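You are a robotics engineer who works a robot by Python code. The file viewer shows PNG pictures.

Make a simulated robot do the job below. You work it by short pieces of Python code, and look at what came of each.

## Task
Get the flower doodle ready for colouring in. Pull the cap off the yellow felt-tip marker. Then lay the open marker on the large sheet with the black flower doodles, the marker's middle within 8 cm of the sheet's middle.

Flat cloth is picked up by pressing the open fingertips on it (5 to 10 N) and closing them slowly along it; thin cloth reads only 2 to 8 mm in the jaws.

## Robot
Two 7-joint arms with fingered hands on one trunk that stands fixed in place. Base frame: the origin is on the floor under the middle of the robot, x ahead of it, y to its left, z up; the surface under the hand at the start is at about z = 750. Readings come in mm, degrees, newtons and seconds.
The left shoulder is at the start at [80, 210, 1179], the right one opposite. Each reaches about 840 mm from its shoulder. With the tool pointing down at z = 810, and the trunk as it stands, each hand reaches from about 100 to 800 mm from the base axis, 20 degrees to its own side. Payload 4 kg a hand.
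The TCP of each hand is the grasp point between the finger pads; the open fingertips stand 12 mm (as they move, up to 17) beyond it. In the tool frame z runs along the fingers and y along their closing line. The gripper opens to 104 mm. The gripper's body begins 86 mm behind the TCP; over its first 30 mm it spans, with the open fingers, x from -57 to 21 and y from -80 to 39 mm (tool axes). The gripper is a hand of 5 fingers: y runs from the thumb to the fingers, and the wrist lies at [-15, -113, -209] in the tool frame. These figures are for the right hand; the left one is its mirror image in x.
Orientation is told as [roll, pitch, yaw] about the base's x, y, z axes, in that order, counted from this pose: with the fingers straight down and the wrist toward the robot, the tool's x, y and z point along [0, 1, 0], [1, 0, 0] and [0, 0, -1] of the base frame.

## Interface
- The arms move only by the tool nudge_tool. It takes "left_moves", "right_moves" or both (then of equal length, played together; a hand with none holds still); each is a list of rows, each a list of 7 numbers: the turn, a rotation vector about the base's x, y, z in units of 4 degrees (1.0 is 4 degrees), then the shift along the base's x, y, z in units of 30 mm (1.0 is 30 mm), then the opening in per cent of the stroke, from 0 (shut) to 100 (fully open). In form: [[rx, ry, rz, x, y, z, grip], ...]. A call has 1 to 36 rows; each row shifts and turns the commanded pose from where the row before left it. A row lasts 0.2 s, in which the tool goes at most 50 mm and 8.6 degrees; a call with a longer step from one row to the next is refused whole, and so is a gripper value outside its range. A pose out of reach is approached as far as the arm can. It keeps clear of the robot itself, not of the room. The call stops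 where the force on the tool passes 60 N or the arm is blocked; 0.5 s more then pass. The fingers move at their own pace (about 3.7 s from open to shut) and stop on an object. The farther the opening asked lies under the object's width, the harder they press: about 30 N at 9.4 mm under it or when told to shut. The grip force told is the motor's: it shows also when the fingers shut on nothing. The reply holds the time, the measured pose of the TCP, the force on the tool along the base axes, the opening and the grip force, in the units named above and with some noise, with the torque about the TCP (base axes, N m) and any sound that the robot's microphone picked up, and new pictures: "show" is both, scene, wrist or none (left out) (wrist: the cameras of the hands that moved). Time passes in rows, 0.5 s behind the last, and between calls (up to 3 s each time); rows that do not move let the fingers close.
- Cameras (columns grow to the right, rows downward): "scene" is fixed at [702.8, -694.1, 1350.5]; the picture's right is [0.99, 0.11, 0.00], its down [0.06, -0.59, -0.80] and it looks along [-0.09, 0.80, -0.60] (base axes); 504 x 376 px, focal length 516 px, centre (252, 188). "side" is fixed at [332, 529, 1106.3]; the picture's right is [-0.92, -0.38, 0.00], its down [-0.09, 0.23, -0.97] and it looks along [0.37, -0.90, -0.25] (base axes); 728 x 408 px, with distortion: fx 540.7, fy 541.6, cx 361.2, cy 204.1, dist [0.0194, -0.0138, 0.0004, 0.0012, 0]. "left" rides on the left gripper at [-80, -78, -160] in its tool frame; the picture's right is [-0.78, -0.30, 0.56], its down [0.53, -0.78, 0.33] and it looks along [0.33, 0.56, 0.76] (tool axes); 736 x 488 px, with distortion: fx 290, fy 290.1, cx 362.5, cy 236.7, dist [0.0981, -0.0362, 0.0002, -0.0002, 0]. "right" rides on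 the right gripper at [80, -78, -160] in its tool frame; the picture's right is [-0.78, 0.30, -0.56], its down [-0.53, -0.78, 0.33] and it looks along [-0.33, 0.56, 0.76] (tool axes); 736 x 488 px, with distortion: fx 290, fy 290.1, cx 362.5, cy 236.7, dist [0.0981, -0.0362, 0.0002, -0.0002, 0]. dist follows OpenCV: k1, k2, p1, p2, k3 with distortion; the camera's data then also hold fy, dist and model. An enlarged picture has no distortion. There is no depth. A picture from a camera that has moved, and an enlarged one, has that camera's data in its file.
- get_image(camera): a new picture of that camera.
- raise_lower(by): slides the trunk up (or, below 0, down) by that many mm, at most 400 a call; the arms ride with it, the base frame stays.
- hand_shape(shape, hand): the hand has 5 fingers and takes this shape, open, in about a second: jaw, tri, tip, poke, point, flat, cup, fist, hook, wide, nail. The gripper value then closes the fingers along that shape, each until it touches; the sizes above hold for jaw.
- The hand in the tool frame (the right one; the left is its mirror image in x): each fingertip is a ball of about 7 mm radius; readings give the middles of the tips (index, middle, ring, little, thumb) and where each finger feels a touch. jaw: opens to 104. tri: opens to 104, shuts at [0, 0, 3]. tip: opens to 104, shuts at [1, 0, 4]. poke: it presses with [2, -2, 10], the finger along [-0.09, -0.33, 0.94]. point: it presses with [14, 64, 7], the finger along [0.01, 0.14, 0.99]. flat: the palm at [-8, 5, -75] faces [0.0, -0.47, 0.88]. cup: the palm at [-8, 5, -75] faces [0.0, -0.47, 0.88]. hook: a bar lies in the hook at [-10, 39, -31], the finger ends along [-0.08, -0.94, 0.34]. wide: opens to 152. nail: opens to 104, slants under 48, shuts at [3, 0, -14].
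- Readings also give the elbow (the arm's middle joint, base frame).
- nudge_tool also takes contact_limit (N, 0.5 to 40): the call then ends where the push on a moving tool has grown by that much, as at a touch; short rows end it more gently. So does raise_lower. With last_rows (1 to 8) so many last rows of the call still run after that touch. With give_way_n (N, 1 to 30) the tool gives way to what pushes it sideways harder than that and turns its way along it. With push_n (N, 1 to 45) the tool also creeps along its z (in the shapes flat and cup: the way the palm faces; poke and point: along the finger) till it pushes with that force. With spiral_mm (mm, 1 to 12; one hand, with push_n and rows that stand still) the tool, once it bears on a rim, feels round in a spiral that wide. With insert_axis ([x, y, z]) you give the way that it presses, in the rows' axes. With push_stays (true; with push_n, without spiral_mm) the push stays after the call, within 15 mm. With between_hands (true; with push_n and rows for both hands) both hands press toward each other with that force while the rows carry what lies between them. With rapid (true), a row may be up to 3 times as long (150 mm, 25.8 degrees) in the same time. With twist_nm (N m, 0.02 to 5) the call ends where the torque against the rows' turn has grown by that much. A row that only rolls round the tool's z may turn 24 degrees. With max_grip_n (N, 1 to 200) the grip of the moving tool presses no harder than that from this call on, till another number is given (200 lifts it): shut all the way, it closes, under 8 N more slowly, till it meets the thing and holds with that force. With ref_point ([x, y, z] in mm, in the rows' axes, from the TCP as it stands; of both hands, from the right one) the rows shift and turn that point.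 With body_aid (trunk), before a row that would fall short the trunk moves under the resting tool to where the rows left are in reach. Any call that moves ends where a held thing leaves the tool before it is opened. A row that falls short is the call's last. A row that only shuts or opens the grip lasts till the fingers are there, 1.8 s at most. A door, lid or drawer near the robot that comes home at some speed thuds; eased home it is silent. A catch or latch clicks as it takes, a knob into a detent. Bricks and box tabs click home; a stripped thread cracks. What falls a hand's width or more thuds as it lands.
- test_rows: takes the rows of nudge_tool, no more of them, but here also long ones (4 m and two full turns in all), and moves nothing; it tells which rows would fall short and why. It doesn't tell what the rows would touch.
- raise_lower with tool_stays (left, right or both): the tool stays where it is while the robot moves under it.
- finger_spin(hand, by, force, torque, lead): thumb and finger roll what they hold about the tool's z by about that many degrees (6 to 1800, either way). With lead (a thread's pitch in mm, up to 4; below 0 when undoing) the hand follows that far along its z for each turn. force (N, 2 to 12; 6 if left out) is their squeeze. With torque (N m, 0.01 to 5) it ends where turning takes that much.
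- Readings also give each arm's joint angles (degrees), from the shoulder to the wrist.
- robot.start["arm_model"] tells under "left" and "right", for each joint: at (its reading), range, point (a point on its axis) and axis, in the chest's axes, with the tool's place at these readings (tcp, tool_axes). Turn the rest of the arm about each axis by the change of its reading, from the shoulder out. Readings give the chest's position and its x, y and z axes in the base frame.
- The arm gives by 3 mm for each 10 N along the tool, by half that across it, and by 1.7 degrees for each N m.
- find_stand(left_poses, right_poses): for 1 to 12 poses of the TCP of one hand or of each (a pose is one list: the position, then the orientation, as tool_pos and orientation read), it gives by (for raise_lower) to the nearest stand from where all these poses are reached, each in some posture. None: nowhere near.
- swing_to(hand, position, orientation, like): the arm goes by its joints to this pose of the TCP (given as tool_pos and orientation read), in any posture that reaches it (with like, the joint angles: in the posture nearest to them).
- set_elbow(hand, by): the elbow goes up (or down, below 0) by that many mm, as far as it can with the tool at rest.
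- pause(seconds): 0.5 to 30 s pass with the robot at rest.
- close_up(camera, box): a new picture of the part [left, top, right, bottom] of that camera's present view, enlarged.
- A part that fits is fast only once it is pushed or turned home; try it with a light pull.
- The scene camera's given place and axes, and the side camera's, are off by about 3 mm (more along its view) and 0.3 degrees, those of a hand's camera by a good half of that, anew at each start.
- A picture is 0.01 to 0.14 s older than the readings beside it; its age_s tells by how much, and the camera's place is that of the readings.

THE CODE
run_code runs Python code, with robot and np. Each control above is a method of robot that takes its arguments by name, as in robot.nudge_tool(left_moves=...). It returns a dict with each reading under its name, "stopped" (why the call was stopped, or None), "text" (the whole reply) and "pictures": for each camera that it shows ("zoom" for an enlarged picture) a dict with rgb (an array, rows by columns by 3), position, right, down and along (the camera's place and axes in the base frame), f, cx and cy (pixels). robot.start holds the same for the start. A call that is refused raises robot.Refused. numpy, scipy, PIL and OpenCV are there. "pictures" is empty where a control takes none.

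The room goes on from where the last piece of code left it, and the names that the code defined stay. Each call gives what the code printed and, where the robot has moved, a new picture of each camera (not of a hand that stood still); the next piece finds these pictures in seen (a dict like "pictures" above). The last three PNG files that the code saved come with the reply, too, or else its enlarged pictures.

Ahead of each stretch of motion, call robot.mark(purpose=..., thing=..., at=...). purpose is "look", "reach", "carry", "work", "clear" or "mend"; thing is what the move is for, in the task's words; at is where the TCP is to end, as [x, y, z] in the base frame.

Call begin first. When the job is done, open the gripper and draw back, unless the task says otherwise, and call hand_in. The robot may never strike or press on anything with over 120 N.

Request:
begin()

```text
The code runs in /workdir/runs/start0.
clock: 0.0
left_tool_pos: [450.1, 64.6, 978.4]
left_orientation: [-0.1, 0.0, 0.0]
left_contact_force: [0.4, 0.2, 0.4]
left_torque: [0.03, -0.02, 0.05]
left_gripper_width: 103.6
left_grip_force: 0.0
left_shape: jaw
left_fingertips: [[-6.1, 57.7, 2.8], [11.5, 58.9, 3.6], [28.1, 59.5, -0.1], [42.3, 57.1, -19.0], [0.2, -58.4, 2.1]]
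left_joint angles: [-24.0, 34.1, -3.6, 115.8, -15.7, -115.3, 16.4]
left_elbow: [218.9, 150.9, 918.5]
right_tool_pos: [489.0, -277.3, 953.4]
right_orientation: [0.1, 0.1, 0.0]
right_contact_force: [0.0, 0.4, -0.4]
right_torque: [0.0, 0.0, -0.01]
right_gripper_width: 103.7
right_grip_force: 0.2
right_shape: jaw
right_fingertips: [[5.6, 57.8, 3.1], [-11.1, 58.9, 4.8], [-27.7, 58.8, -0.1], [-43.6, 57.0, -18.6], [-0.2, -58.9, 1.1]]
right_joint angles: [17.0, 31.5, -1.8, 111.4, 10.5, -106.5, -8.9]
right_elbow: [215.0, -250.6, 911.8]
trunk travel left (down, up): [-554.0, 286.0]
chest position: [2.8, -1.4, 1179.7]
chest axes: [[1.0, 0.0, -0.0024], [0.0, 1.0, 0.0006], [0.0024, -0.0006, 1.0]]
at 0 s; pictures: scene, right, left, side
```

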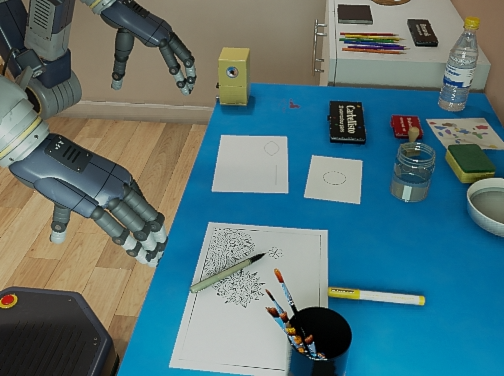

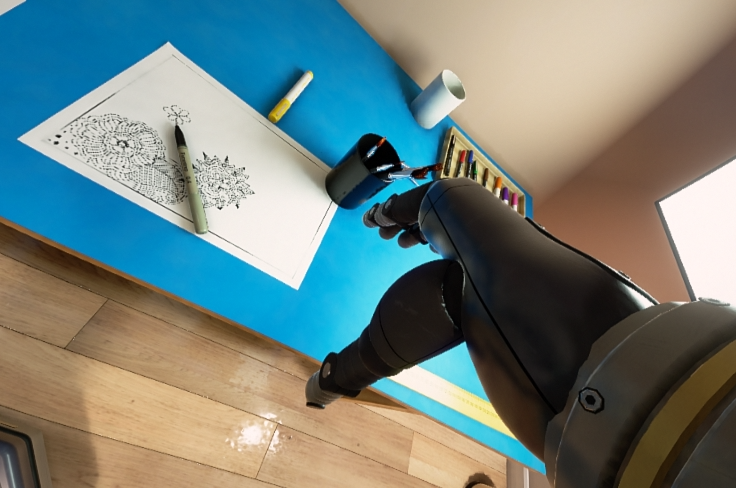

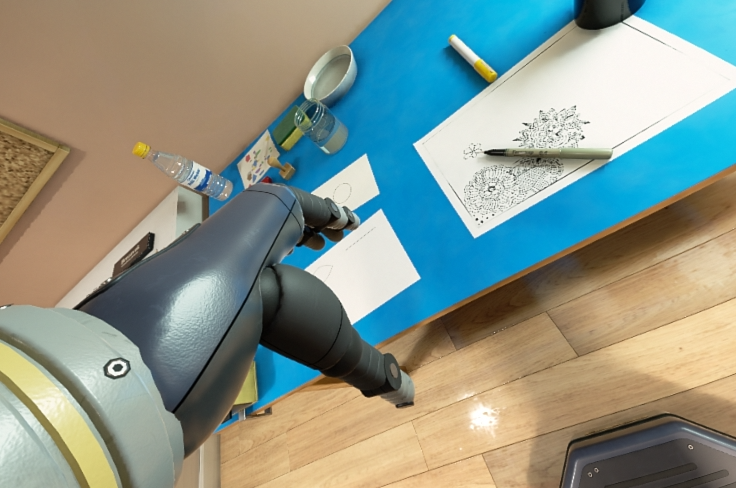

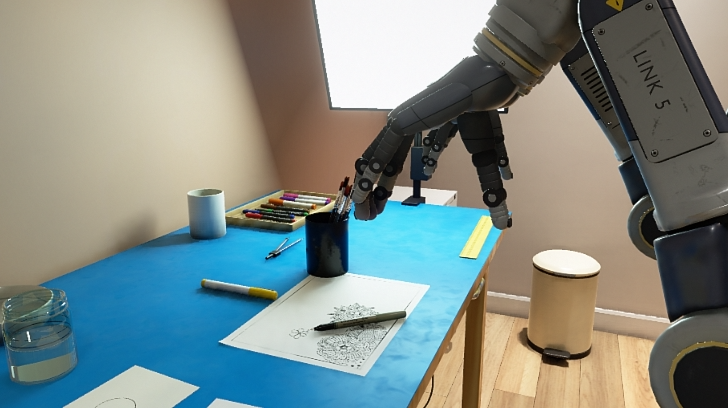

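```python
import pprint
s=robot.start
print([k for k in s.keys()])
pprint.pprint(s['arm_model'])
for k,p in s['pictures'].items():
    print(k,{a:(b if a!='rgb' else b.shape) for a,b in p.items()})
from PIL import Image
z1=robot.close_up(camera='scene',box=[320,262,440,332])
z2=robot.close_up(camera='side',box=[185,258,295,320])
z3=robot.close_up(camera='right',box=[245,55,345,135])
print(z1['text'])
for z in (z1,z2,z3):
    print({a:(b if a!='rgb' else b.shape) for a,b in z['pictures']['zoom'].items()})
```

```text
['stopped', 'text', 'clock', 'left_tool_pos', 'left_orientation', 'left_contact_force', 'left_torque', 'left_gripper_width', 'left_grip_force', 'left_shape', 'left_fingertips', 'left_joint angles', 'left_elbow', 'right_tool_pos', 'right_orientation', 'right_contact_force', 'right_torque', 'right_gripper_width', 'right_grip_force', 'right_shape', 'right_fingertips', 'right_joint angles', 'right_elbow', 'trunk travel left (down, up)', 'chest position', 'chest axes', 'pictures', 'arm_model']
{'left': {'at': [-24.01, 34.1, -3.61, 115.76, -15.75, -115.31, 16.42],
          'axis': [[-0.0024, 0.0006, 1.0],
                   [-0.4069, -0.9135, -0.0004],
                   [-0.5141, 0.2286, 0.8267],
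                   [-0.4536, -0.8905, -0.0358],
                   [-0.4322, 0.2549, -0.865],
                   [-0.225, -0.9594, -0.1703],
                   [-0.6047, 0.0005, 0.7965]],
          'point': [[77.0, 210.8, 70.1],
                    [77.2, 210.7, 0.1],
                    [123.5, 190.2, -74.3],
                    [216.9, 150.0, -259.1],
                    [242.8, 133.1, -166.0],
                    [330.9, 81.1, 10.4],
                    [373.3, 81.0, -45.3]],
          'range': [[-107.0, 107.0],
                    [-66.0, 124.0],
                    [-147.0, 147.0],
                    [2.0, 147.0],
                    [-164.0, 164.0],
                    [-115.0, 115.0],
                    [-172.0, 172.0]],
          'slides': [False, False, False, False, False, False, False],
          'tcp': [445.2, 65.9, -198.4],
          'tool_axes': [[-0.0001, 1.0, -0.0007],
                        [1.0, 0.0001, 0.0036],
                        [0.0036, -0.0007, -1.0]]},
 'right': {'at': [17.04, 31.47, -1.77, 111.41, 10.46, -106.46, -8.95],
           'axis': [[0.0024, -0.0006, -1.0],
                    [-0.293, -0.9561, -0.0001],
                    [0.5012, -0.1535, -0.8516],
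                    [-0.2677, -0.9634, 0.0161],
                    [0.5832, -0.1487, 0.7986],
                    [-0.124, -0.9879, -0.0934],
                    [0.6047, -0.0006, -0.7965]],
           'point': [[77.0, -209.2, 70.4],
                     [77.2, -209.3, 0.4],
                     [122.3, -223.1, -76.2],
                     [211.1, -250.9, -265.6],
                     [251.8, -260.7, -176.9],
                     [370.7, -291.1, -13.9],
                     [413.1, -291.1, -69.7]],
           'range': [[-107.0, 107.0],
                     [-66.0, 124.0],
                     [-147.0, 147.0],
                     [2.0, 147.0],
                     [-164.0, 164.0],
                     [-115.0, 115.0],
                     [-172.0, 172.0]],
           'slides': [False, False, False, False, False, False, False],
           'tcp': [485.0, -276.2, -222.8],
           'tool_axes': [[0.0002, 1.0, -0.0007],
                         [1.0, -0.0002, 0.0036],
                         [0.0036, -0.0007, -1.0]]}}
scene {'position': array([ 702.8, -694.1, 1350.5]), 'right': array([0.9941, 0.1082, 0.    ]), 'down': array([ 0.0645, -0.5924, -0.8031]), 'along': array([-0.0869,  0.7983, -0.5959]), 'f': 516.5, 'cx': 252.0, 'cy': 188.0, 'age_s': 0.024, 'rgb': (376, 504, 3)}
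right {'position': array([ 411.4, -197.9, 1112.9]), 'right': array([ 0.2982, -0.7766,  0.555 ]), 'down': array([-0.7767, -0.5354, -0.332 ]), 'along': array([ 0.5549, -0.3321, -0.7628]), 'f': 290.0, 'cx': 362.5, 'cy': 236.7, 'fy': 290.1, 'dist': array([ 0.0981, -0.0362,  0.0002, -0.0002,  0.    ]), 'model': 'radial', 'age_s': 0.034, 'rgb': (488, 736, 3)}
left {'position': array([ 373.3,  -14.7, 1137.9]), 'right': array([-0.2958, -0.7758, -0.5574]), 'down': array([-0.7772,  0.5346, -0.3318]), 'along': array([ 0.5554,  0.3351, -0.7611]), 'f': 290.0, 'cx': 362.5, 'cy': 236.7, 'fy': 290.1, 'dist': array([ 0.0981, -0.0362,  0.0002, -0.0002,  0.    ]), 'model': 'radial', 'age_s': 0.036, 'rgb': (488, 736, 3)}
side {'position': array([ 332. ,  529. , 1106.3]), 'right': array([-0.9237, -0.3832,  0.    ]), 'down': array([-0.0942,  0.2269, -0.9693]), 'along': array([ 0.3715, -0.8953, -0.2457]), 'f': 540.7, 'cx': 361.2, 'cy': 204.1, 'fy': 541.6, 'dist': array([ 0.0194, -0.0138,  0.0004,  0.0012,  0.    ]), 'model': 'radial', 'age_s': 0.044, 'rgb': (408, 728, 3)}
4.20 times; it has an f, cx and cy of its own
{'position': array([ 702.8, -694.1, 1350.5]), 'right': array([0.9941, 0.1082, 0.    ]), 'down': array([ 0.0645, -0.5924, -0.8031]), 'along': array([-0.0869,  0.7983, -0.5959]), 'f': 2169.4, 'cx': -285.6, 'cy': -269.8, 'age_s': 0.024, 'rgb': (376, 504, 3)}
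{'position': array([ 332. ,  529. , 1106.3]), 'right': array([-0.9237, -0.3832,  0.    ]), 'down': array([-0.0942,  0.2269, -0.9693]), 'along': array([ 0.3715, -0.8953, -0.2457]), 'f': 3571.1, 'cx': 1163.9, 'cy': -354.9, 'age_s': 0.044, 'rgb': (409, 728, 3)}
{'position': array([ 411.4, -197.9, 1112.9]), 'right': array([ 0.2982, -0.7766,  0.555 ]), 'down': array([-0.7767, -0.5354, -0.332 ]), 'along': array([ 0.5549, -0.3321, -0.7628]), 'f': 1835.4, 'cx': 784.8, 'cy': 1114.7, 'age_s': 0.034, 'rgb': (486, 736, 3)}
at 0 s; pictures: 002_zoom.png, 003_zoom.png, 004_zoom.png
```

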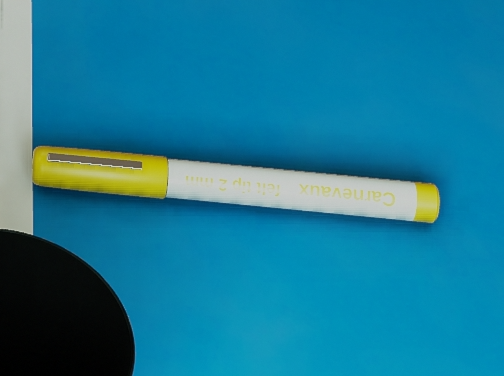

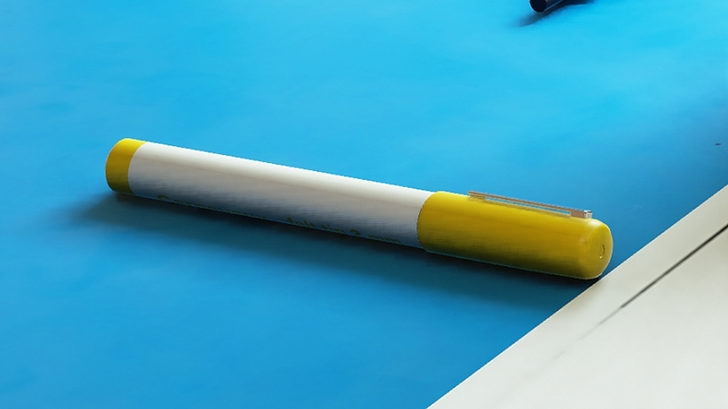

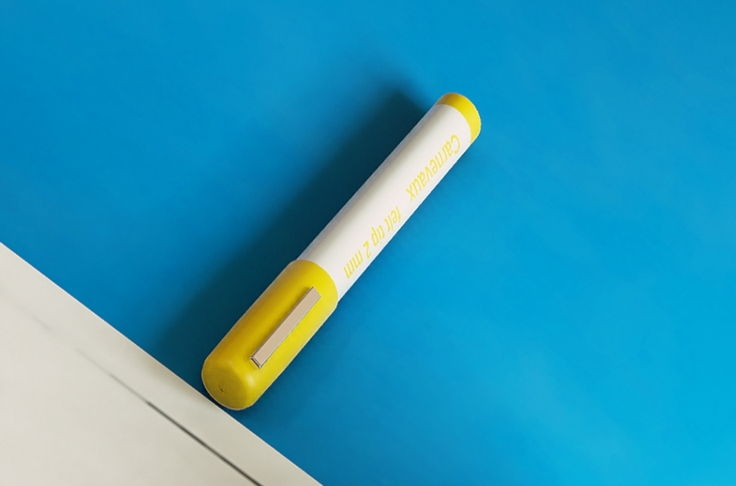

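```python
import cv2
from scipy.spatial.transform import Rotation as Rot
np.set_printoptions(precision=1,suppress=True,linewidth=150)
def ray(p,u,v):
    f=p['f'];fy=p.get('fy',f)
    if 'dist' in p and p['dist'] is not None:
        K=np.array([[f,0,p['cx']],[0,fy,p['cy']],[0,0,1.]])
        x,y=cv2.undistortPoints(np.array([[[u,v]]],float),K,np.array(p['dist'],float))[0,0]
    else: x,y=(u-p['cx'])/f,(v-p['cy'])/fy
    d=np.array(p['right'])*x+np.array(p['down'])*y+np.array(p['along'])
    return np.array(p['position'],float),d/np.linalg.norm(d)
def onz(p,u,v,z):
    o,d=ray(p,u,v);return o+d*(z-o[2])/d[2]
def tri(obs):
    A=np.zeros((3,3));b=np.zeros(3);rs=[ray(*o) for o in obs]
    for o,d in rs:
        M=np.eye(3)-np.outer(d,d);A+=M;b+=M@o
    X=np.linalg.solve(A,b)
    return X,[round(float(np.linalg.norm(np.cross(X-o,d))),1) for o,d in rs]
def proj(p,X):
    X=np.atleast_2d(X).astype(float)-np.array(p['position'])
    c=np.stack([X@p['right'],X@p['down'],X@p['along']],1)
    f=p['f'];fy=p.get('fy',f)
    K=np.array([[f,0,p['cx']],[0,fy,p['cy']],[0,0,1.]])
    d=np.array(p['dist'],float) if 'dist' in p else np.zeros(5)
    return cv2.projectPoints(c,np.zeros(3),np.zeros(3),K,d)[0][:,0]
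Z1,Z2,Z3=[z['pictures']['zoom'] for z in (z1,z2,z3)]
z4=robot.close_up(camera='left',box=[425,22,525,92]);Z4=z4['pictures']['zoom']
P=s['pictures']
print('cap end',tri([(Z1,33,165),(Z2,603,250),(Z3,223,387)]))
print('tail end',tri([(Z1,437,203),(Z2,116,164),(Z3,461,112)]))
print('cap mouth',tri([(Z1,166,178),(Z2,430,221),(Z3,316,284)]))
# sheet corners
for n,o in {'near-left':[('scene',208,222),('right',18,139),('left',475,237),('side',364,376)],
 'far-left':[('scene',328,230),('right',168,41),('left',413,145),('side',218,342)],
 'near-right':[('scene',169,367),('right',298,289),('side',430,286)]}.items():
    print(n,tri([(P[c],u,v) for c,u,v in o]))
print('pen tip',tri([(P['scene'],266,254),(P['right'],176,121),(P['left'],483,152),(P['side'],313,329)]))
print('pen end',tri([(P['scene'],192,290),(P['right'],202,232),(P['left'],612,153),(P['side'],406,314)]))
z5=robot.close_up(camera='scene',box=[160,200,400,376])
z6=robot.close_up(camera='side',box=[180,160,460,390])
```

```text
cap end (array([ 757.6, -147. ,  756.3]), [2.0, 2.0, 2.6])
tail end (array([ 901.2, -148.4,  755.3]), [1.5, 1.7, 2.2])
cap mouth (array([ 806.2, -147.7,  755.9]), [1.2, 1.4, 1.8])
near-left (array([547.1,   0.5, 751.2]), [1.4, 2.9, 1.2, 1.3])
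far-left (array([758.3,   2. , 751.2]), [3.4, 2.3, 1.4, 2.8])
near-right (array([ 548.3, -297.4,  749. ]), [0.6, 2.0, 2.0])
pen tip (array([655.9, -72.3, 755.1]), [3.6, 3.1, 0.8, 2.9])
pen end (array([ 551. , -166.3,  755.8]), [2.2, 2.3, 1.0, 1.7])
at 0 s; pictures: 005_zoom.png, 006_zoom.png, 007_zoom.png
```

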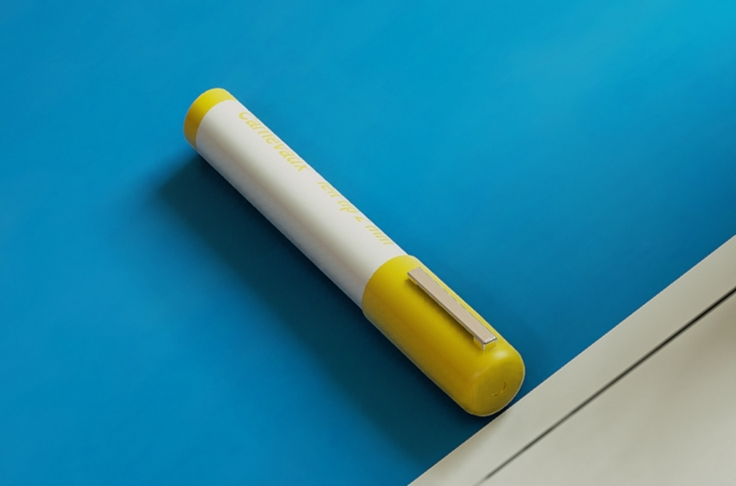

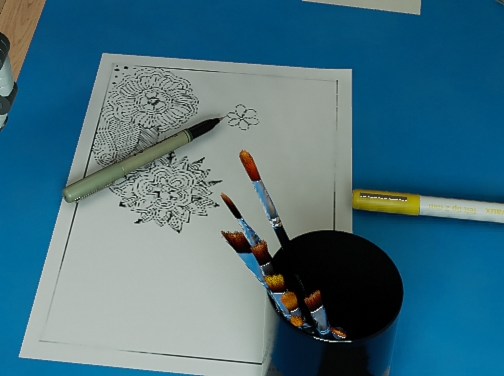

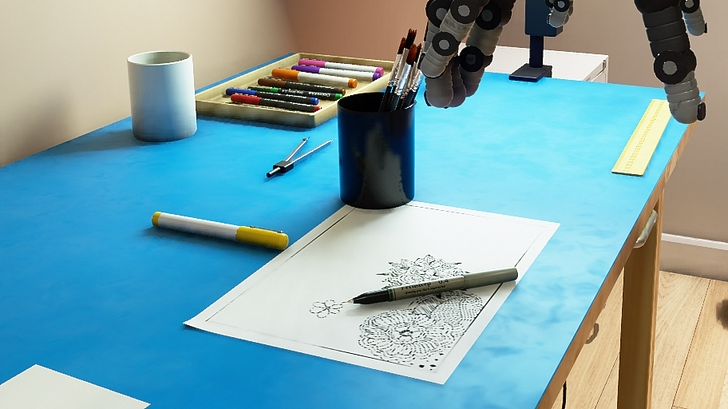

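```python
za=robot.close_up(camera='scene',box=[245,260,365,376])['pictures']['zoom']
zb=robot.close_up(camera='side',box=[270,165,390,285])['pictures']['zoom']
zc=robot.close_up(camera='right',box=[315,120,455,220])['pictures']['zoom']
```

```text
at 0 s; pictures: 008_zoom.png, 009_zoom.png, 010_zoom.png
```

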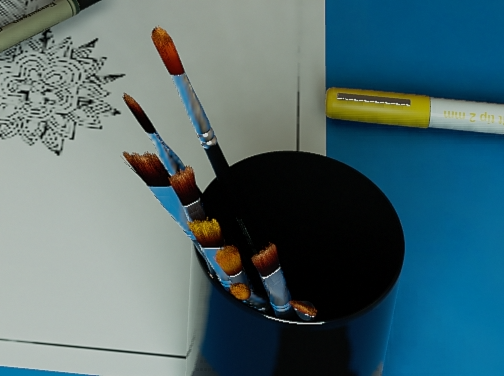

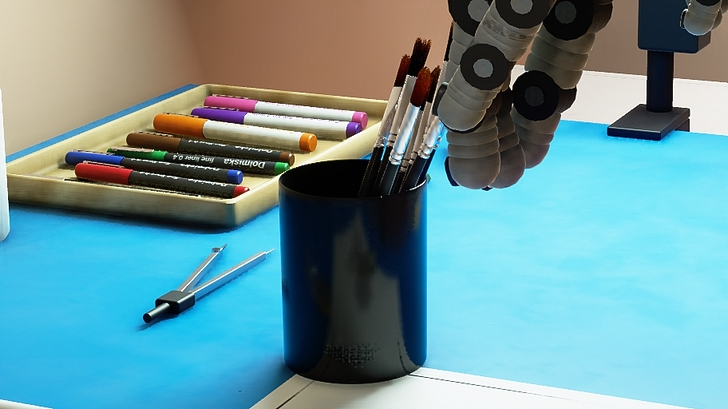

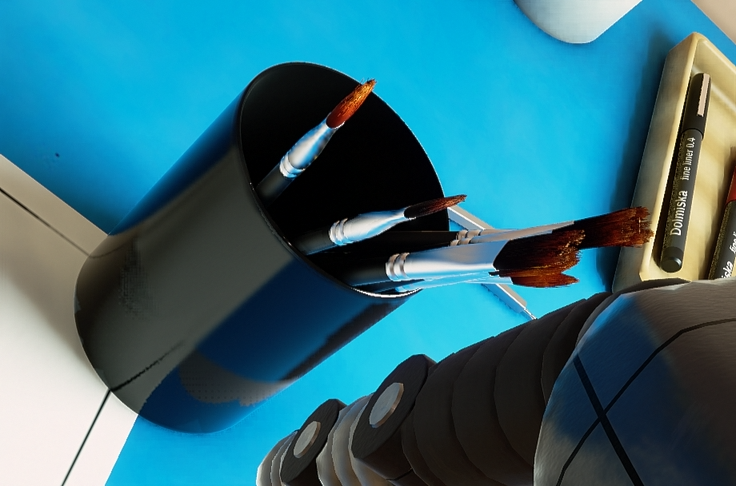

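```python
print('cup rim centre',tri([(za,299,237),(zb,354,179),(zc,343,180)]))
print('brush1',tri([(za,158,28),(zb,424,68),(zc,374,80)]))
print('brush2',tri([(za,125,94),(zc,466,197)]))
print('brush3',tri([(za,138,154),(zc,580,245)]))
print('brush4',tri([(za,182,170),(zc,648,225),(zb,423,39)]))
print(onz(za,194,232,850),onz(za,405,243,850))
print('jar',onz(P['scene'],409,192,750),onz(P['side'],42,368,750))
print('bowl',onz(P['scene'],500,220,750))
print('cap end',tri([(Z1,33,165),(Z2,603,250),(Z3,223,387),(Z4,499,389)]))
print('tail end',tri([(Z1,437,203),(Z2,116,164),(Z3,461,112),(Z4,207,113)]))
print('cap mouth',tri([(Z1,166,178),(Z2,430,221),(Z3,316,284),(Z4,391,286)]))

AM=s['arm_model']
R0=np.array([[0,1,0],[1,0,0],[0,0,-1.]]).T
def ori2R(o): return Rot.from_euler('xyz',o,degrees=True).as_matrix()@R0
def R2ori(R): return Rot.from_matrix(R@R0.T).as_euler('xyz',degrees=True)
def fk(hand,q,chest=None):
    m=AM[hand];R=np.eye(3);t=np.zeros(3);pts=[];axs=[]
    for i in range(7):
        a=np.array(m['axis'][i]);a=a/np.linalg.norm(a);p=np.array(m['point'][i])
        pts.append(R@p+t);axs.append(R@a)
        Ri=Rot.from_rotvec(a*np.radians(q[i]-m['at'][i])).as_matrix()
        t=R@(p-Ri@p)+t;R=R@Ri
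    tcp=R@np.array(m['tcp'])+t;T=R@np.array(m['tool_axes']).T
    pts=np.array(pts);axs=np.array(axs)
    if chest is not None:
        C=np.array(s['chest axes']).T
        return C@tcp+chest,C@T,pts@C.T+chest,axs@C.T
    return tcp,T,pts,axs
ch=np.array(s['chest position'])
for h in ('left','right'):
    r=fk(h,s[h+'_joint angles'],ch);print(r[0],R2ori(r[1]),r[2][3],s[h+'_tool_pos'],s[h+'_elbow'])
def Rz(a):return Rot.from_euler('z',a,degrees=True).as_matrix()
def Ry(a):return Rot.from_euler('y',a,degrees=True).as_matrix()
def Rx(a):return Rot.from_euler('x',a,degrees=True).as_matrix()
for hand,yaw in (('right',90),('right',-90),('left',-90)):
  for x in (778,825):
    for th in (25,35,45,55):
        R=Ry(-th)@Rz(yaw)@R0
        w=np.array([x,-147,760])+R@np.array([-15 if hand=='right' else 15,-113,-209])
        r=robot.find_stand(**{hand+'_poses':[[x,-147,760]+list(R2ori(R))]})
        print(hand,yaw,x,th,w,r['text'][:150])
```

```text
cup rim centre (array([ 739.8, -296.6,  846.6]), [1.1, 2.2, 2.2])
brush1 (array([ 685.2, -266.6,  917.3]), [0.9, 1.4, 0.6])
brush2 (array([ 675.2, -298.8,  916.1]), [0.1, 0.1])
brush3 (array([ 682.2, -329. ,  921.4]), [0.1, 0.1])
brush4 (array([ 705.3, -337.7,  921.7]), [8.8, 8.1, 12.7])
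[ 701.9 -302.5  850. ] [ 778.3 -299.   850. ]
jar [918.  130.3 750. ] [919.6 130.2 750. ]
bowl [1069.6   62.6  750. ]
cap end (array([ 757.7, -146.4,  756.1]), [2.0, 2.5, 2.2, 1.2])
tail end (array([ 901.3, -148.1,  755.3]), [1.6, 1.9, 2.0, 0.6])
cap mouth (array([ 806.2, -147.2,  755.7]), [1.3, 1.9, 1.4, 1.0])
[447.5  64.6 980.4] [-0.  -0.1 -0. ] [219.1 148.8 920.2] [450.1, 64.6, 978.4] [218.9, 150.9, 918.5]
[ 487.3 -276.9  955.7] [ 0. -0.  0.] [ 213.4 -252.1  913.5] [489.0, -277.3, 953.4] [215.0, -250.6, 911.8]
right 90 778 25 [ 703.3 -260.   955.8] by: None
right 90 778 35 [ 670.4 -260.   939.8] by: None
right 90 778 45 [ 640.8 -260.   918.4] by: -200.0
right 90 778 55 [ 615.4 -260.   892.2] by: -300.0
right 90 825 25 [ 750.3 -260.   955.8] by: None
right 90 825 35 [ 717.4 -260.   939.8] by: None
right 90 825 45 [ 687.8 -260.   918.4] by: None
right 90 825 55 [ 662.4 -260.   892.2] by: None
right -90 778 25 [676.1 -34.  943.1] by: None
right -90 778 35 [645.8 -34.  922.6] by: None
right -90 778 45 [619.6 -34.  897.2] by: -300.0
right -90 778 55 [598.2 -34.  867.6] by: -300.0
right -90 825 25 [723.1 -34.  943.1] by: None
right -90 825 35 [692.8 -34.  922.6] by: None
right -90 825 45 [666.6 -34.  897.2] by: None
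right -90 825 55 [645.2 -34.  867.6] by: None
left -90 778 25 [703.3 -34.  955.8] by: None
left -90 778 35 [670.4 -34.  939.8] by: None
left -90 778 45 [640.8 -34.  918.4] by: None
left -90 778 55 [615.4 -34.  892.2] by: None
left -90 825 25 [750.3 -34.  955.8] by: None
left -90 825 35 [717.4 -34.  939.8] by: None
left -90 825 45 [687.8 -34.  918.4] by: None
left -90 825 55 [662.4 -34.  892.2] by: None
at 0 s; pictures: scene, side
```

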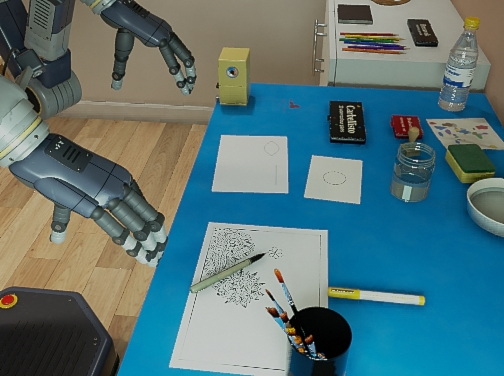

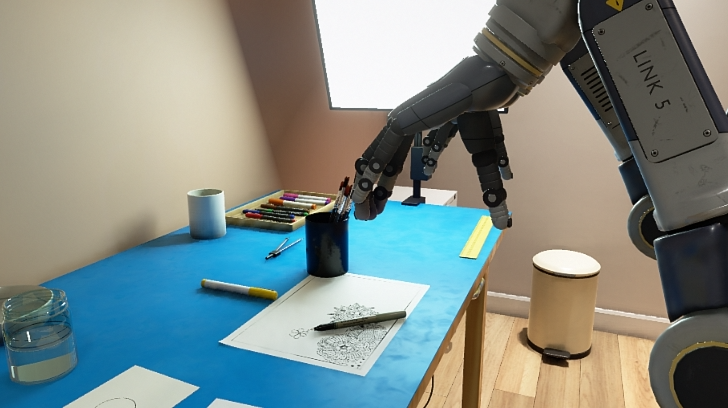

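```python
def save(p,name,pts=None,scale=1,col=(255,0,0)):
    im=np.ascontiguousarray(p['rgb']).copy()
    if scale!=1: im=cv2.resize(im,None,fx=scale,fy=scale,interpolation=cv2.INTER_CUBIC)
    if pts is not None:
        for q in pts:
            X=np.array(q[:3],float);u=proj(p,X)[0]*scale
            r=2 if len(q)<4 else q[3]*p['f']*scale/((X-p['position'])@p['along'])
            cv2.circle(im,(int(round(u[0]*16)),int(round(u[1]*16))),int(round(r*16)),col,1,cv2.LINE_AA,4)
    Image.fromarray(im).save(name)
zd=robot.close_up(camera='side',box=[340,0,728,260])['pictures']['zoom']
ze=robot.close_up(camera='scene',box=[0,0,260,280])['pictures']['zoom']
pts=[]
for h in ('left','right'):
    tcp,T,p,a=fk(h,s[h+'_joint angles'],ch)
    pts+= [list(p[5])+[50],list(p[6])+[40],list(p[3])+[60],list(P[h]['position'])+[20]]
    for t in s[h+'_fingertips']: pts.append(list(np.array(s[h+'_tool_pos'])+ori2R(s[h+'_orientation'])@t)+[7])
save(zd,'a.png',pts,1.5);save(ze,'b.png',pts,2)
print('edge',onz(P['scene'],118,374,749),onz(P['scene'],208,124,749),onz(P['side'],408,406,749))
print('ruler',onz(P['side'],468,257,749),onz(P['side'],487,217,749))
```

```text
edge [ 484.3 -315.6  749. ] [485.2 351.  749. ] [483.5  31.3 749. ]
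ruler [ 521.2 -467.4  749. ] [ 537.8 -772.5  749. ]
at 0 s; pictures: a.png, b.png
```

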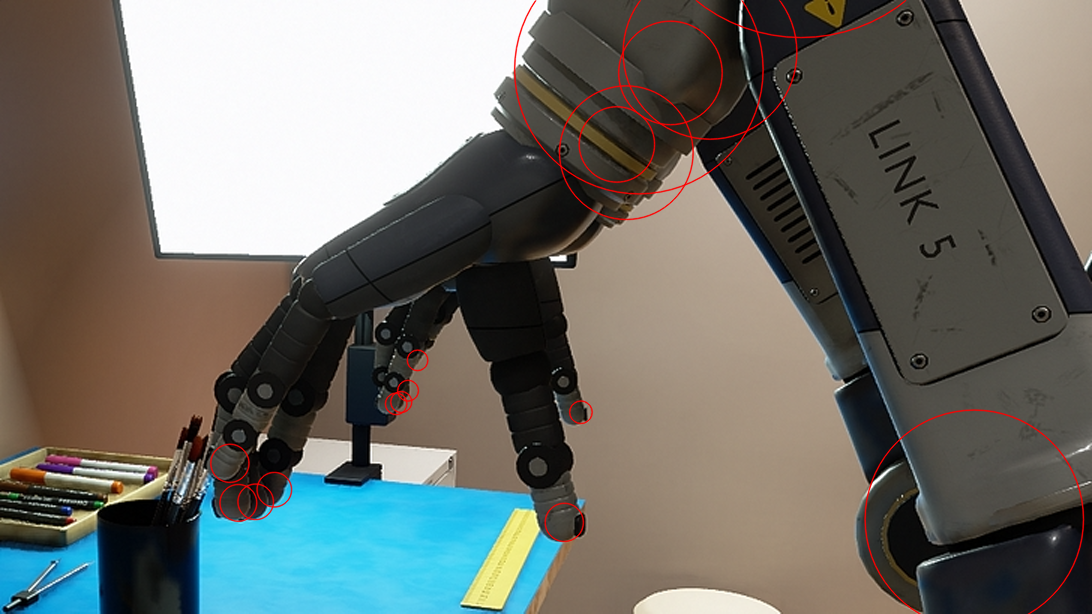

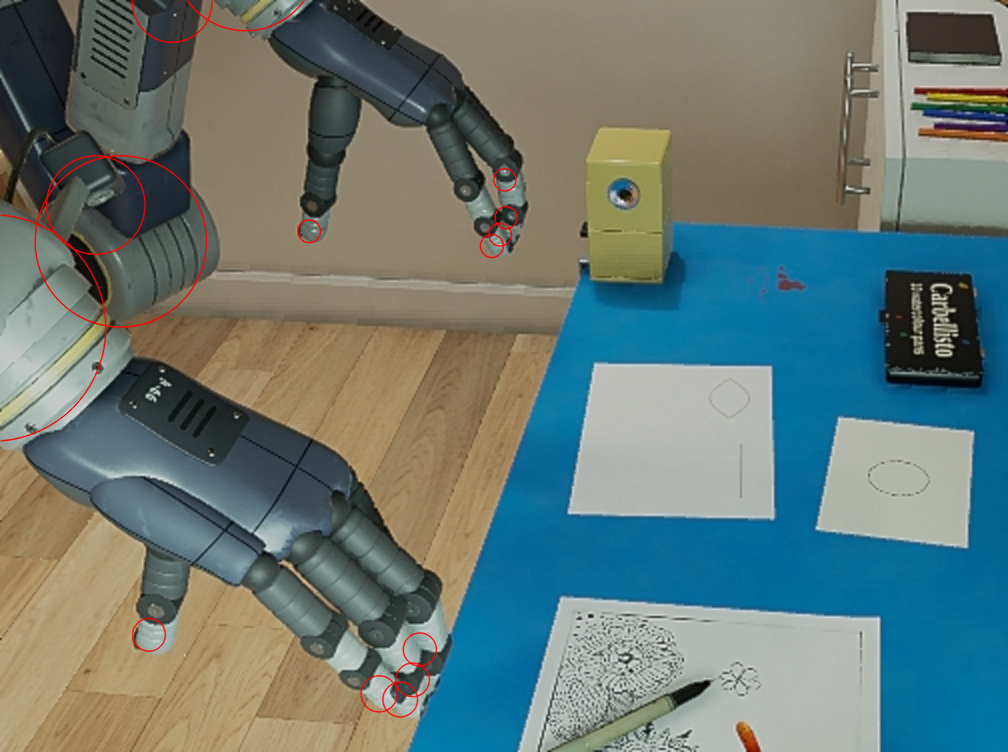

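```python
from scipy.optimize import least_squares
def hand_spheres(hand,tcp,R,half=20):
    L=[]
    w=np.array([-15,-113,-209.]);ax=np.array([0,.605,.7965])
    L.append(list(w)+[56])
    for d in (30,50,62): L.append(list(w+ax*d)+[47])
    for t in np.linspace(0,1,5):
        c=np.array([0,-45,-125])*(1-t)+np.array([0,20,-83])*t
        for x in (-42,-17,8): L.append([x,c[1],c[2],17])
    L.append([84,-85,-170,28]);L.append([50,-85,-170,20])
    for x in (8,-13,-32,-47):
        for a,b in (((20,-83),(half+25,-42)),((half+25,-42),(half,3 if x>-40 else -14))):
            for t in (0.33,0.66,1): L.append([x,a[0]*(1-t)+b[0]*t,a[1]*(1-t)+b[1]*t,9])
    for t in np.linspace(0,1,7): L.append([5*(1-t),-42*(1-t)-half*t-12*np.sin(np.pi*t),-105*(1-t)+3*t,14-6*t])
    L=np.array(L,float)
    if hand=='left': L[:,0]*=-1
    L[:,:3]=L[:,:3]@R.T+tcp
    return L
def ik(hand,tcp,R,chest,q0,wq=0.02):
    m=AM[hand];lo=np.array(m['range'])[:,0];hi=np.array(m['range'])[:,1]
    q0=np.clip(q0,lo+.1,hi-.1)
    def f(q):
        t,T,p,a=fk(hand,q,chest)
        return np.r_[t-tcp,Rot.from_matrix(T@R.T).as_rotvec()*200,(q-q0)*wq]
    r=least_squares(f,q0,bounds=(lo,hi))
    return r.x,np.linalg.norm(r.fun[:6])
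def arm_spheres(hand,q,chest):
    t,T,p,a=fk(hand,q,chest)
    return np.array([list(p[3]*(1-u)+p[5]*u)+[58] for u in np.linspace(0,1,8)])
obs=[]
for z in np.arange(760,848,14):
    for a in np.arange(0,360,20): obs.append([740+36*np.cos(np.radians(a)),-297+36*np.sin(np.radians(a)),z,4])
for tip in ([685,-266.6,917],[675,-299,916],[682,-329,921],[705,-345,930]):
    tip=np.array(tip);c=np.array([740,-297,0]);d=(tip-c);d[2]=0;d/=np.linalg.norm(d);rim=c+d*32+[0,0,847]
    for u in np.linspace(0,1,8): obs.append(list(rim*(1-u)+tip*u)+[4])
```

```text
Traceback (most recent call last):
  File "code6", line 35, in <module>
    tip=np.array(tip);c=np.array([740,-297,0]);d=(tip-c);d[2]=0;d/=np.linalg.norm(d);rim=c+d*32+[0,0,847]
                                                                ^^^^^^^^^^^^^^^^^^^^
numpy._core._exceptions._UFuncOutputCastingError: Cannot cast ufunc 'divide' output from dtype('float64') to dtype('int64') with casting rule 'same_kind'
at 0 s; pictures: none, as the robot has not moved
```

```python
obs=[]
for z in np.arange(760,848,14):
    for a in np.arange(0,360,20): obs.append([740+36*np.cos(np.radians(a)),-297+36*np.sin(np.radians(a)),z,4])
for tip in ([685,-266.6,917],[675,-299,916],[682,-329,921],[705,-345,930]):
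    tip=np.array(tip,float);c=np.array([740,-297,0.]);d=(tip-c);d[2]=0;d/=np.linalg.norm(d);rim=c+d*32+[0,0,847]
    for u in np.linspace(0,1,8): obs.append(list(rim*(1-u)+tip*u)+[4])
obs=np.array(obs)
def clear(A,B):
    return (np.linalg.norm(A[:,None,:3]-B[None,:,:3],axis=2)-A[:,None,3]-B[None,:,3]).min()
def Rg(psi,th,ph): return Rz(psi-90)@Rx(-ph)@Ry(-th)@Rz(90)@R0
G=np.array([778,-146.8,759.])
chest=ch+[0,0,-140]
for psi in (90,80,75,70,65):
  for th in (25,30,35,40,45):
    for ph in (0,8):
        R=Rg(psi,th,ph);w=G+R@[-15,-113,-209]
        d=np.linalg.norm(w-(chest+[77,-209,0]))
        if d>592: continue
        q,e=ik('right',G,R,chest,np.array([0,70,0,30,-50,-60,-30.]))
        H=hand_spheres('right',G,R)
        print(psi,th,ph,w,round(d),q,round(e,1),'clr',round(clear(H,obs)),round(clear(arm_spheres('right',q,chest),obs)),'cam z',round(H[19,2]-28-749))
```

```text
90 40 0 [ 655.1 -259.8  928.7] 588 [  -0.6   72.5   39.7   17.    12.   -63.8 -128.2] 0.0 clr -27 -29 cam z 58
90 40 8 [ 655.1 -235.1  942.8] 584 [  -3.1   71.8   32.7   20.4    9.2  -63.3 -124.3] 0.0 clr -9 -12 cam z 69
90 45 0 [ 640.8 -259.8  917.4] 576 [  -2.5   67.    35.    25.9   20.   -63.9 -131.2] 0.0 clr -15 -17 cam z 43
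90 45 8 [ 640.8 -236.7  931.6] 572 [  -4.1   66.3   28.    28.7   16.7  -63.  -127.4] 0.0 clr -5 -7 cam z 54
80 35 0 [ 652.4 -239.4  938.8] 582 [  -3.2   70.9   33.9   21.8   10.6  -61.4 -112.3] 0.0 clr -12 -14 cam z 73
80 35 8 [ 657.  -213.7  952.8] 584 [  -4.8   72.4   29.7   20.7    4.1  -60.6 -108. ] 0.0 clr 10 8 cam z 84
80 40 0 [ 637.4 -236.8  928.7] 569 [  -4.6   65.3   28.6   30.4   17.5  -60.5 -114.4] 0.0 clr -3 -5 cam z 58
80 40 8 [ 641.7 -212.4  942.8] 570 [  -5.9   66.5   24.    29.8   11.   -60.  -110.1] 0.0 clr 14 12 cam z 69
80 45 0 [ 623.3 -234.3  917.4] 558 [  -5.    60.4   24.2   36.7   23.4  -58.1 -116.5] 0.0 clr 10 8 cam z 43
80 45 8 [ 627.3 -211.5  931.6] 558 [  -5.8   61.5   19.1   36.4   16.9  -58.  -112.2] 0.0 clr 21 19 cam z 54
75 30 0 [ 660.4 -232.3  947.5] 588 [  -2.8   74.1   35.5   16.9    4.7  -59.7 -103.7] 0.0 clr -8 -10 cam z 87
75 35 0 [ 644.8 -228.1  938.8] 574 [  -4.9   67.9   29.2   27.3   11.9  -59.7 -105.3] 0.0 clr 0 -2 cam z 73
75 35 8 [ 651.6 -202.9  952.8] 578 [  -6.2   70.3   26.1   24.5    4.1  -59.3 -101. ] 0.0 clr 20 18 cam z 84
75 40 0 [ 630.1 -224.2  928.7] 562 [  -5.6   62.6   24.    34.6   17.7  -57.8 -106.7] 0.0 clr 10 8 cam z 58
75 40 8 [ 636.5 -200.3  942.8] 565 [  -6.8   64.7   20.4   32.7   10.   -58.  -102.5] 0.0 clr 26 24 cam z 69
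75 45 0 [ 616.2 -220.4  917.4] 550 [  -5.5   58.    19.    40.2   22.9  -54.7 -108.3] 0.0 clr 23 21 cam z 43
75 45 8 [ 622.2 -198.1  931.6] 553 [  -6.4   59.9   15.1   38.8   15.1  -55.4 -103.9] 0.0 clr 34 32 cam z 54
70 30 0 [ 653.4 -221.7  947.5] 581 [ -4.7  71.1  31.   22.7   6.1 -58.8 -96.9] 0.0 clr 3 1 cam z 87
70 30 8 [ 662.7 -196.   961.4] 588 [ -5.6  75.   29.4  16.8  -3.3 -57.8 -92.1] 0.0 clr 26 24 cam z 98
70 35 0 [ 638.3 -216.2  938.8] 568 [ -6.1  65.4  25.1  31.4  11.9 -57.7 -97.9] 0.0 clr 12 10 cam z 73
70 35 8 [ 647.2 -191.6  952.8] 574 [ -7.2  68.7  23.1  27.3   3.  -57.8 -93.7] 0.0 clr 31 29 cam z 84
70 40 0 [ 623.9 -211.   928.7] 555 [ -6.3  60.5  19.6  37.8  16.7 -55.1 -98.6] 0.0 clr 23 21 cam z 58
70 40 8 [ 632.4 -187.7  942.8] 561 [ -7.5  63.4  17.4  34.7   7.9 -56.1 -94.7] 0.0 clr 38 36 cam z 69
70 45 0 [ 610.4 -206.1  917.4] 545 [ -5.7  56.1  14.   42.9  20.9 -51.4 -99.3] 0.0 clr 36 34 cam z 43
70 45 8 [ 618.4 -184.3  931.6] 550 [ -6.9  58.8  11.8  40.4  12.1 -53.1 -95.4] 0.0 clr 47 45 cam z 54
65 25 0 [ 662.5 -217.6  954.8] 589 [ -3.8  74.9  33.6  16.3   0.1 -57.3 -88.7] 0.0 clr 6 4 cam z 101
65 30 0 [ 647.3 -210.5  947.5] 575 [ -6.1  68.7  27.2  26.9   6.  -57.4 -89.6] 0.0 clr 14 12 cam z 87
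65 30 8 [ 658.9 -185.8  961.4] 585 [ -6.9  73.4  26.5  19.8  -4.2 -56.9 -85.1] 0.0 clr 36 34 cam z 98
65 35 0 [ 632.7 -203.7  938.8] 562 [ -7.   63.5  21.4  34.4  10.5 -55.5 -90. ] 0.0 clr 25 23 cam z 73
65 35 8 [ 643.8 -180.1  952.8] 571 [ -8.2  67.6  20.6  29.1   0.8 -56.3 -86.1] 0.0 clr 42 40 cam z 84
65 40 0 [ 618.9 -197.3  928.7] 551 [ -6.8  58.9  15.7  40.1  14.3 -52.5 -90. ] 0.0 clr 36 35 cam z 58
65 40 8 [ 629.4 -174.9  942.8] 559 [ -8.3  62.6  14.9  35.9   4.7 -54.3 -86.6] 0.0 clr 50 48 cam z 69
65 45 0 [ 605.9 -191.2  917.4] 540 [ -5.8  54.8   9.6  44.7  17.4 -48.5 -89.7] 0.0 clr 49 47 cam z 43
65 45 8 [ 615.7 -170.3  931.6] 548 [ -7.6  58.2   9.2  41.2   7.8 -51.3 -86.6] 0.0 clr 60 58 cam z 54
at 0 s; pictures: none, as the robot has not moved
```

```python
def show(r,keys=('tool_pos','orientation','contact_force','torque','gripper_width','grip_force','fingertips','joint angles'),hands=('left','right')):
    print('stopped',r['stopped'])
    for k,v in r.items():
        if k in('text','pictures','stopped','chest axes'):continue
        if k.startswith('left') and 'left' not in hands: continue
        if k.startswith('right') and 'right' not in hands: continue
        print(' ',k,v)
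robot.mark(purpose='reach',thing='cap of the yellow felt-tip marker',at=[775,-147,762])
r=robot.hand_shape(shape='tip',hand='right');show(r,hands=('right',))
r=robot.raise_lower(by=-140);show(r)
last=r
```

```text
stopped None
  clock 0.9
  right_tool_pos [488.8, -277.0, 953.7]
  right_orientation [0.2, 0.1, 0.0]
  right_contact_force [-0.3, -0.9, -0.3]
  right_torque [-0.01, -0.03, 0.0]
  right_gripper_width 103.3
  right_grip_force 0.1
  right_shape tip
  right_fingertips [[0.7, 58.3, 2.4], [-9.4, -2.8, -42.9], [-24.9, -8.3, -50.2], [-36.0, -9.2, -54.9], [-0.2, -58.9, 1.1]]
  right_joint angles [17.0, 31.5, -1.8, 111.4, 10.4, -106.6, -8.9]
  right_elbow [212.9, -249.0, 913.5]
  trunk travel left (down, up) [-554.0, 286.0]
  chest position [2.7, -1.4, 1179.7]
stopped None
  clock 3.2
  left_tool_pos [449.7, 64.9, 839.6]
  left_orientation [0.0, 0.0, 0.0]
  left_contact_force [0.8, -0.1, 0.3]
  left_torque [-0.01, 0.0, 0.0]
  left_gripper_width 103.6
  left_grip_force 0.0
  left_shape jaw
  left_fingertips [[-6.1, 57.7, 2.8], [11.5, 58.9, 3.6], [28.1, 59.5, -0.1], [42.3, 57.1, -19.0], [0.2, -58.4, 2.1]]
  left_joint angles [-23.9, 34.2, -3.7, 115.7, -15.7, -115.4, 16.4]
  left_elbow [220.8, 150.4, 779.1]
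  right_tool_pos [488.2, -276.7, 814.9]
  right_orientation [0.2, 0.1, 0.0]
  right_contact_force [0.5, 0.2, -0.2]
  right_torque [0.0, -0.02, 0.02]
  right_gripper_width 103.9
  right_grip_force 0.1
  right_shape tip
  right_fingertips [[0.2, 58.2, 2.0], [-8.2, -3.1, -47.2], [-25.0, -7.0, -55.5], [-36.4, -8.0, -62.0], [-0.7, -60.5, 1.7]]
  right_joint angles [17.1, 31.6, -1.8, 111.4, 10.5, -106.6, -8.8]
  right_elbow [215.0, -251.1, 770.9]
  trunk travel left (down, up) [-414.0, 426.0]
  chest position [2.6, -1.1, 1038.1]
at 3 s; pictures: scene, right, left, side
```

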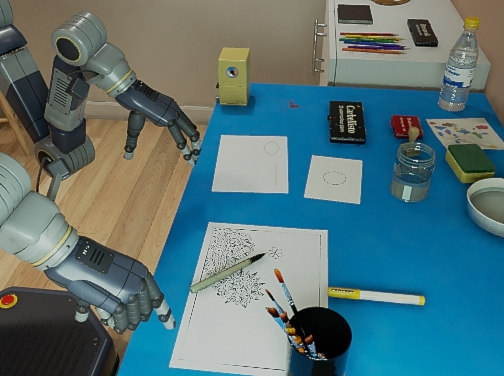

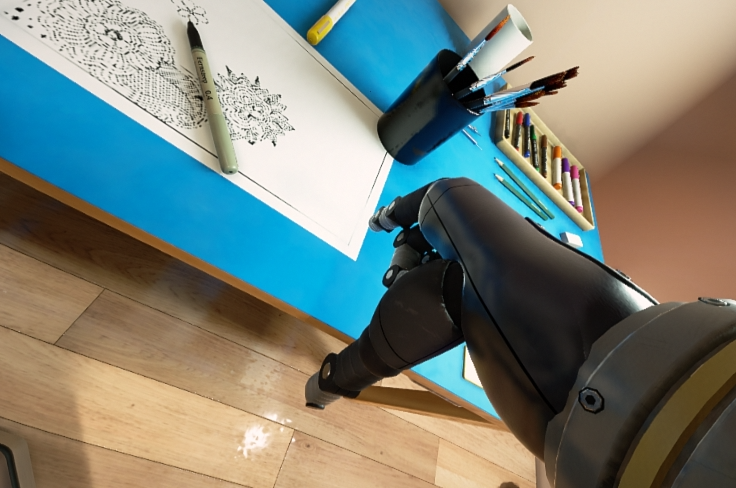

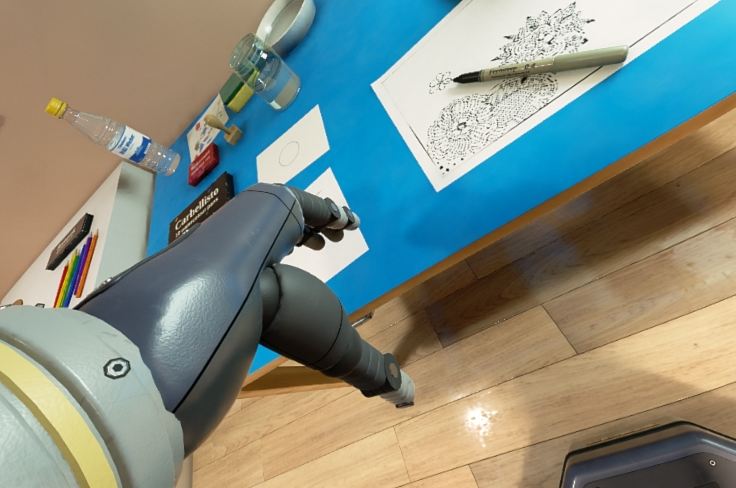

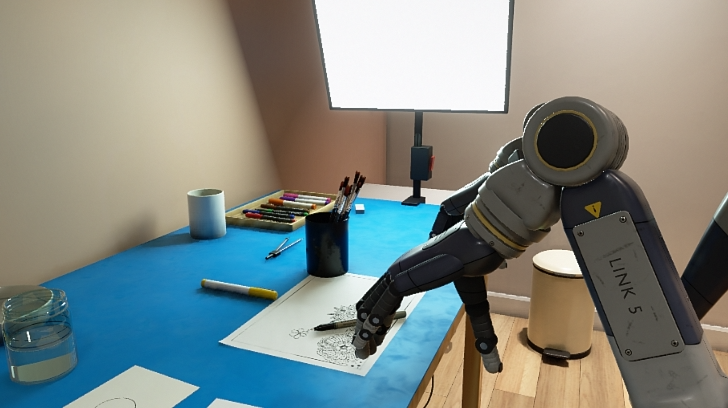

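```python
def pose(r,h): return np.array(r[h+'_tool_pos'],float),ori2R(r[h+'_orientation'])
def ease(n):
    t=np.linspace(0,1,n+1);return 0.5*t+0.5*(3*t*t-2*t**3)
def bez(ctrl,u):
    c=[np.array(x,float) for x in ctrl]
    while len(c)>1: c=[a*(1-u)+b*u for a,b in zip(c[:-1],c[1:])]
    return c[0]
def path(ctrl,Ra,Rb,n,rs=(0,1)):
    rv=Rot.from_matrix(Rb@Ra.T).as_rotvec()
    return [(bez(ctrl,u),Rot.from_rotvec(rv*np.clip((u-rs[0])/(rs[1]-rs[0]),0,1)).as_matrix()@Ra) for u in ease(n)]
def rows(ps,g):
    n=len(ps)-1
    g=np.broadcast_to(g,(n,))
    out=[]
    for (p0,Ra),(p1,Rb),gi in zip(ps[:-1],ps[1:],g):
        out.append([float(x) for x in np.r_[np.degrees(Rot.from_matrix(Rb@Ra.T).as_rotvec())/4,(p1-p0)/30,gi]])
    return out
def check(h,ps,r,step=2):
    q=np.array(r[h+'_joint angles'],float);c=np.array(r['chest position'])
    for i,(p,R) in enumerate(ps):
        q,e=ik(h,p,R,c,q)
        H=hand_spheres(h,p,R,24);A=arm_spheres(h,q,c)
        if i%step==0 or i==len(ps)-1: print(i,p,q,round(e,1),'obs',round(min(clear(H,obs),clear(A,obs))),'low',round((H[:,2]-H[:,3]).min()-749),'elbow',A[0,:3])
RG=Rg(75,45,4)
p0,Ra=pose(last,'right')
PRE=np.array([755,-151,790.])
ps=path([p0,[570,-175,835],[690,-155,830],PRE],Ra,RG,18,(0,0.92))
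check('right',ps,last)
rw=rows(ps,np.linspace(96,34,18))
print(np.abs(np.array(rw)).max(0))
print(robot.test_rows(right_moves=rw)['text'])
```

```text
0 [ 488.2 -276.7  814.9] [  17.    31.9   -1.8  111.    10.6 -106.7   -8.7] 0.0 obs 137 low 54 elbow [ 215.  -252.4  772.9]
2 [ 506.6 -255.8  818.9] [  14.9   32.9   -4.5  109.4   10.3 -103.6  -11.1] 0.0 obs 114 low 58 elbow [ 220.9 -249.5  775.5]
4 [ 533.9 -230.6  823.1] [ 12.7  34.8  -7.7 106.   10.4 -98.8 -15.6] 0.0 obs 91 low 61 elbow [ 230.4 -246.9  780.5]
6 [ 568.5 -206.1  825.9] [ 11.   37.4 -10.9 100.4  11.7 -92.4 -22.6] 0.0 obs 72 low 64 elbow [ 242.7 -245.8  787.9]
8 [ 607.7 -185.5  826.1] [ 10.1  40.6 -13.7  93.1  14.6 -85.  -32.3] 0.0 obs 76 low 64 elbow [ 256.6 -246.8  797.7]
10 [ 647.8 -170.3  823. ] [ 10.   44.1 -16.   84.4  19.1 -77.2 -44.6] 0.0 obs 82 low 61 elbow [ 270.7 -249.6  809.2]
12 [ 685.2 -160.5  816.6] [ 10.2  47.7 -17.9  75.2  24.9 -70.  -58.7] 0.0 obs 84 low 52 elbow [ 284.4 -253.3  822. ]
14 [ 716.5 -154.9  807.8] [ 10.3  51.1 -19.2  65.9  31.4 -64.3 -73.6] 0.0 obs 66 low 42 elbow [ 296.7 -256.5  835.1]
16 [ 740.  -152.2  798.2] [ 10.1  54.1 -19.8  57.6  37.2 -60.3 -86.7] 0.0 obs 47 low 31 elbow [ 307.1 -257.6  847.1]
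18 [ 755. -151.  790.] [  8.9  56.3 -19.5  51.7  38.4 -57.3 -88.8] 0.0 obs 39 low 23 elbow [ 315.1 -253.9  856. ]
[ 0.8  0.5  1.4  0.7  0.4  0.2 96. ]
every row is in reach
right fingertips at the last pose, as now bent (base frame): [[772.0, -96.0, 784.0], [729.0, -145.0, 829.0], [734.0, -149.0, 846.0], [736.0, -150.0, 859.0], [741.0, -210.0, 792.0]]
at 3 s; pictures: scene, side
```

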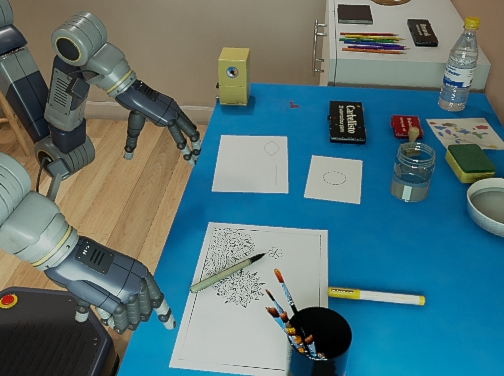

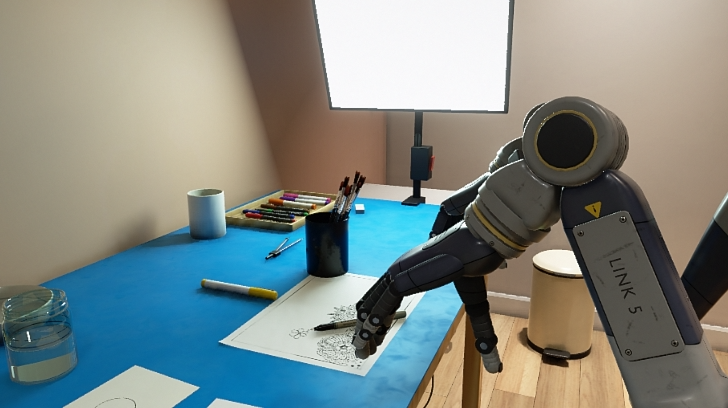

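```python
robot.mark(purpose='reach',thing='cap of the yellow felt-tip marker',at=[775,-147,762])
last=robot.nudge_tool(right_moves=rw);show(last,hands=('right',))
def tips(r,h):
    p,R=pose(r,h);return np.array(r[h+'_fingertips'])@R.T+p
print(tips(last,'right'))
```

```text
stopped None
  clock 7.6
  right_tool_pos [754.8, -151.8, 788.4]
  right_orientation [-45.1, 4.1, 74.9]
  right_contact_force [0.1, 0.5, 0.0]
  right_torque [0.0, 0.0, -0.01]
  right_gripper_width 33.9
  right_grip_force 0.1
  right_shape tip
  right_fingertips [[-0.9, 24.6, 4.4], [-9.4, -4.2, -46.8], [-25.0, -7.0, -55.5], [-36.4, -8.0, -62.0], [-0.2, -25.7, 3.4]]
  right_joint angles [9.3, 55.9, -20.1, 52.7, 38.2, -57.2, -88.4]
  right_elbow [314.5, -256.0, 854.2]
  right joints allow a turn about the tool's z of [80.0, -60.0]
  trunk travel left (down, up) [-414.0, 426.0]
  chest position [3.2, -0.9, 1038.4]
[[ 764.8 -129.3  784.2]
 [ 728.8 -146.2  828.3]
 [ 733.1 -149.   845.6]
 [ 736.4 -150.   858.3]
 [ 750.5 -177.4  788. ]]
at 8 s; pictures: scene, right, side
```

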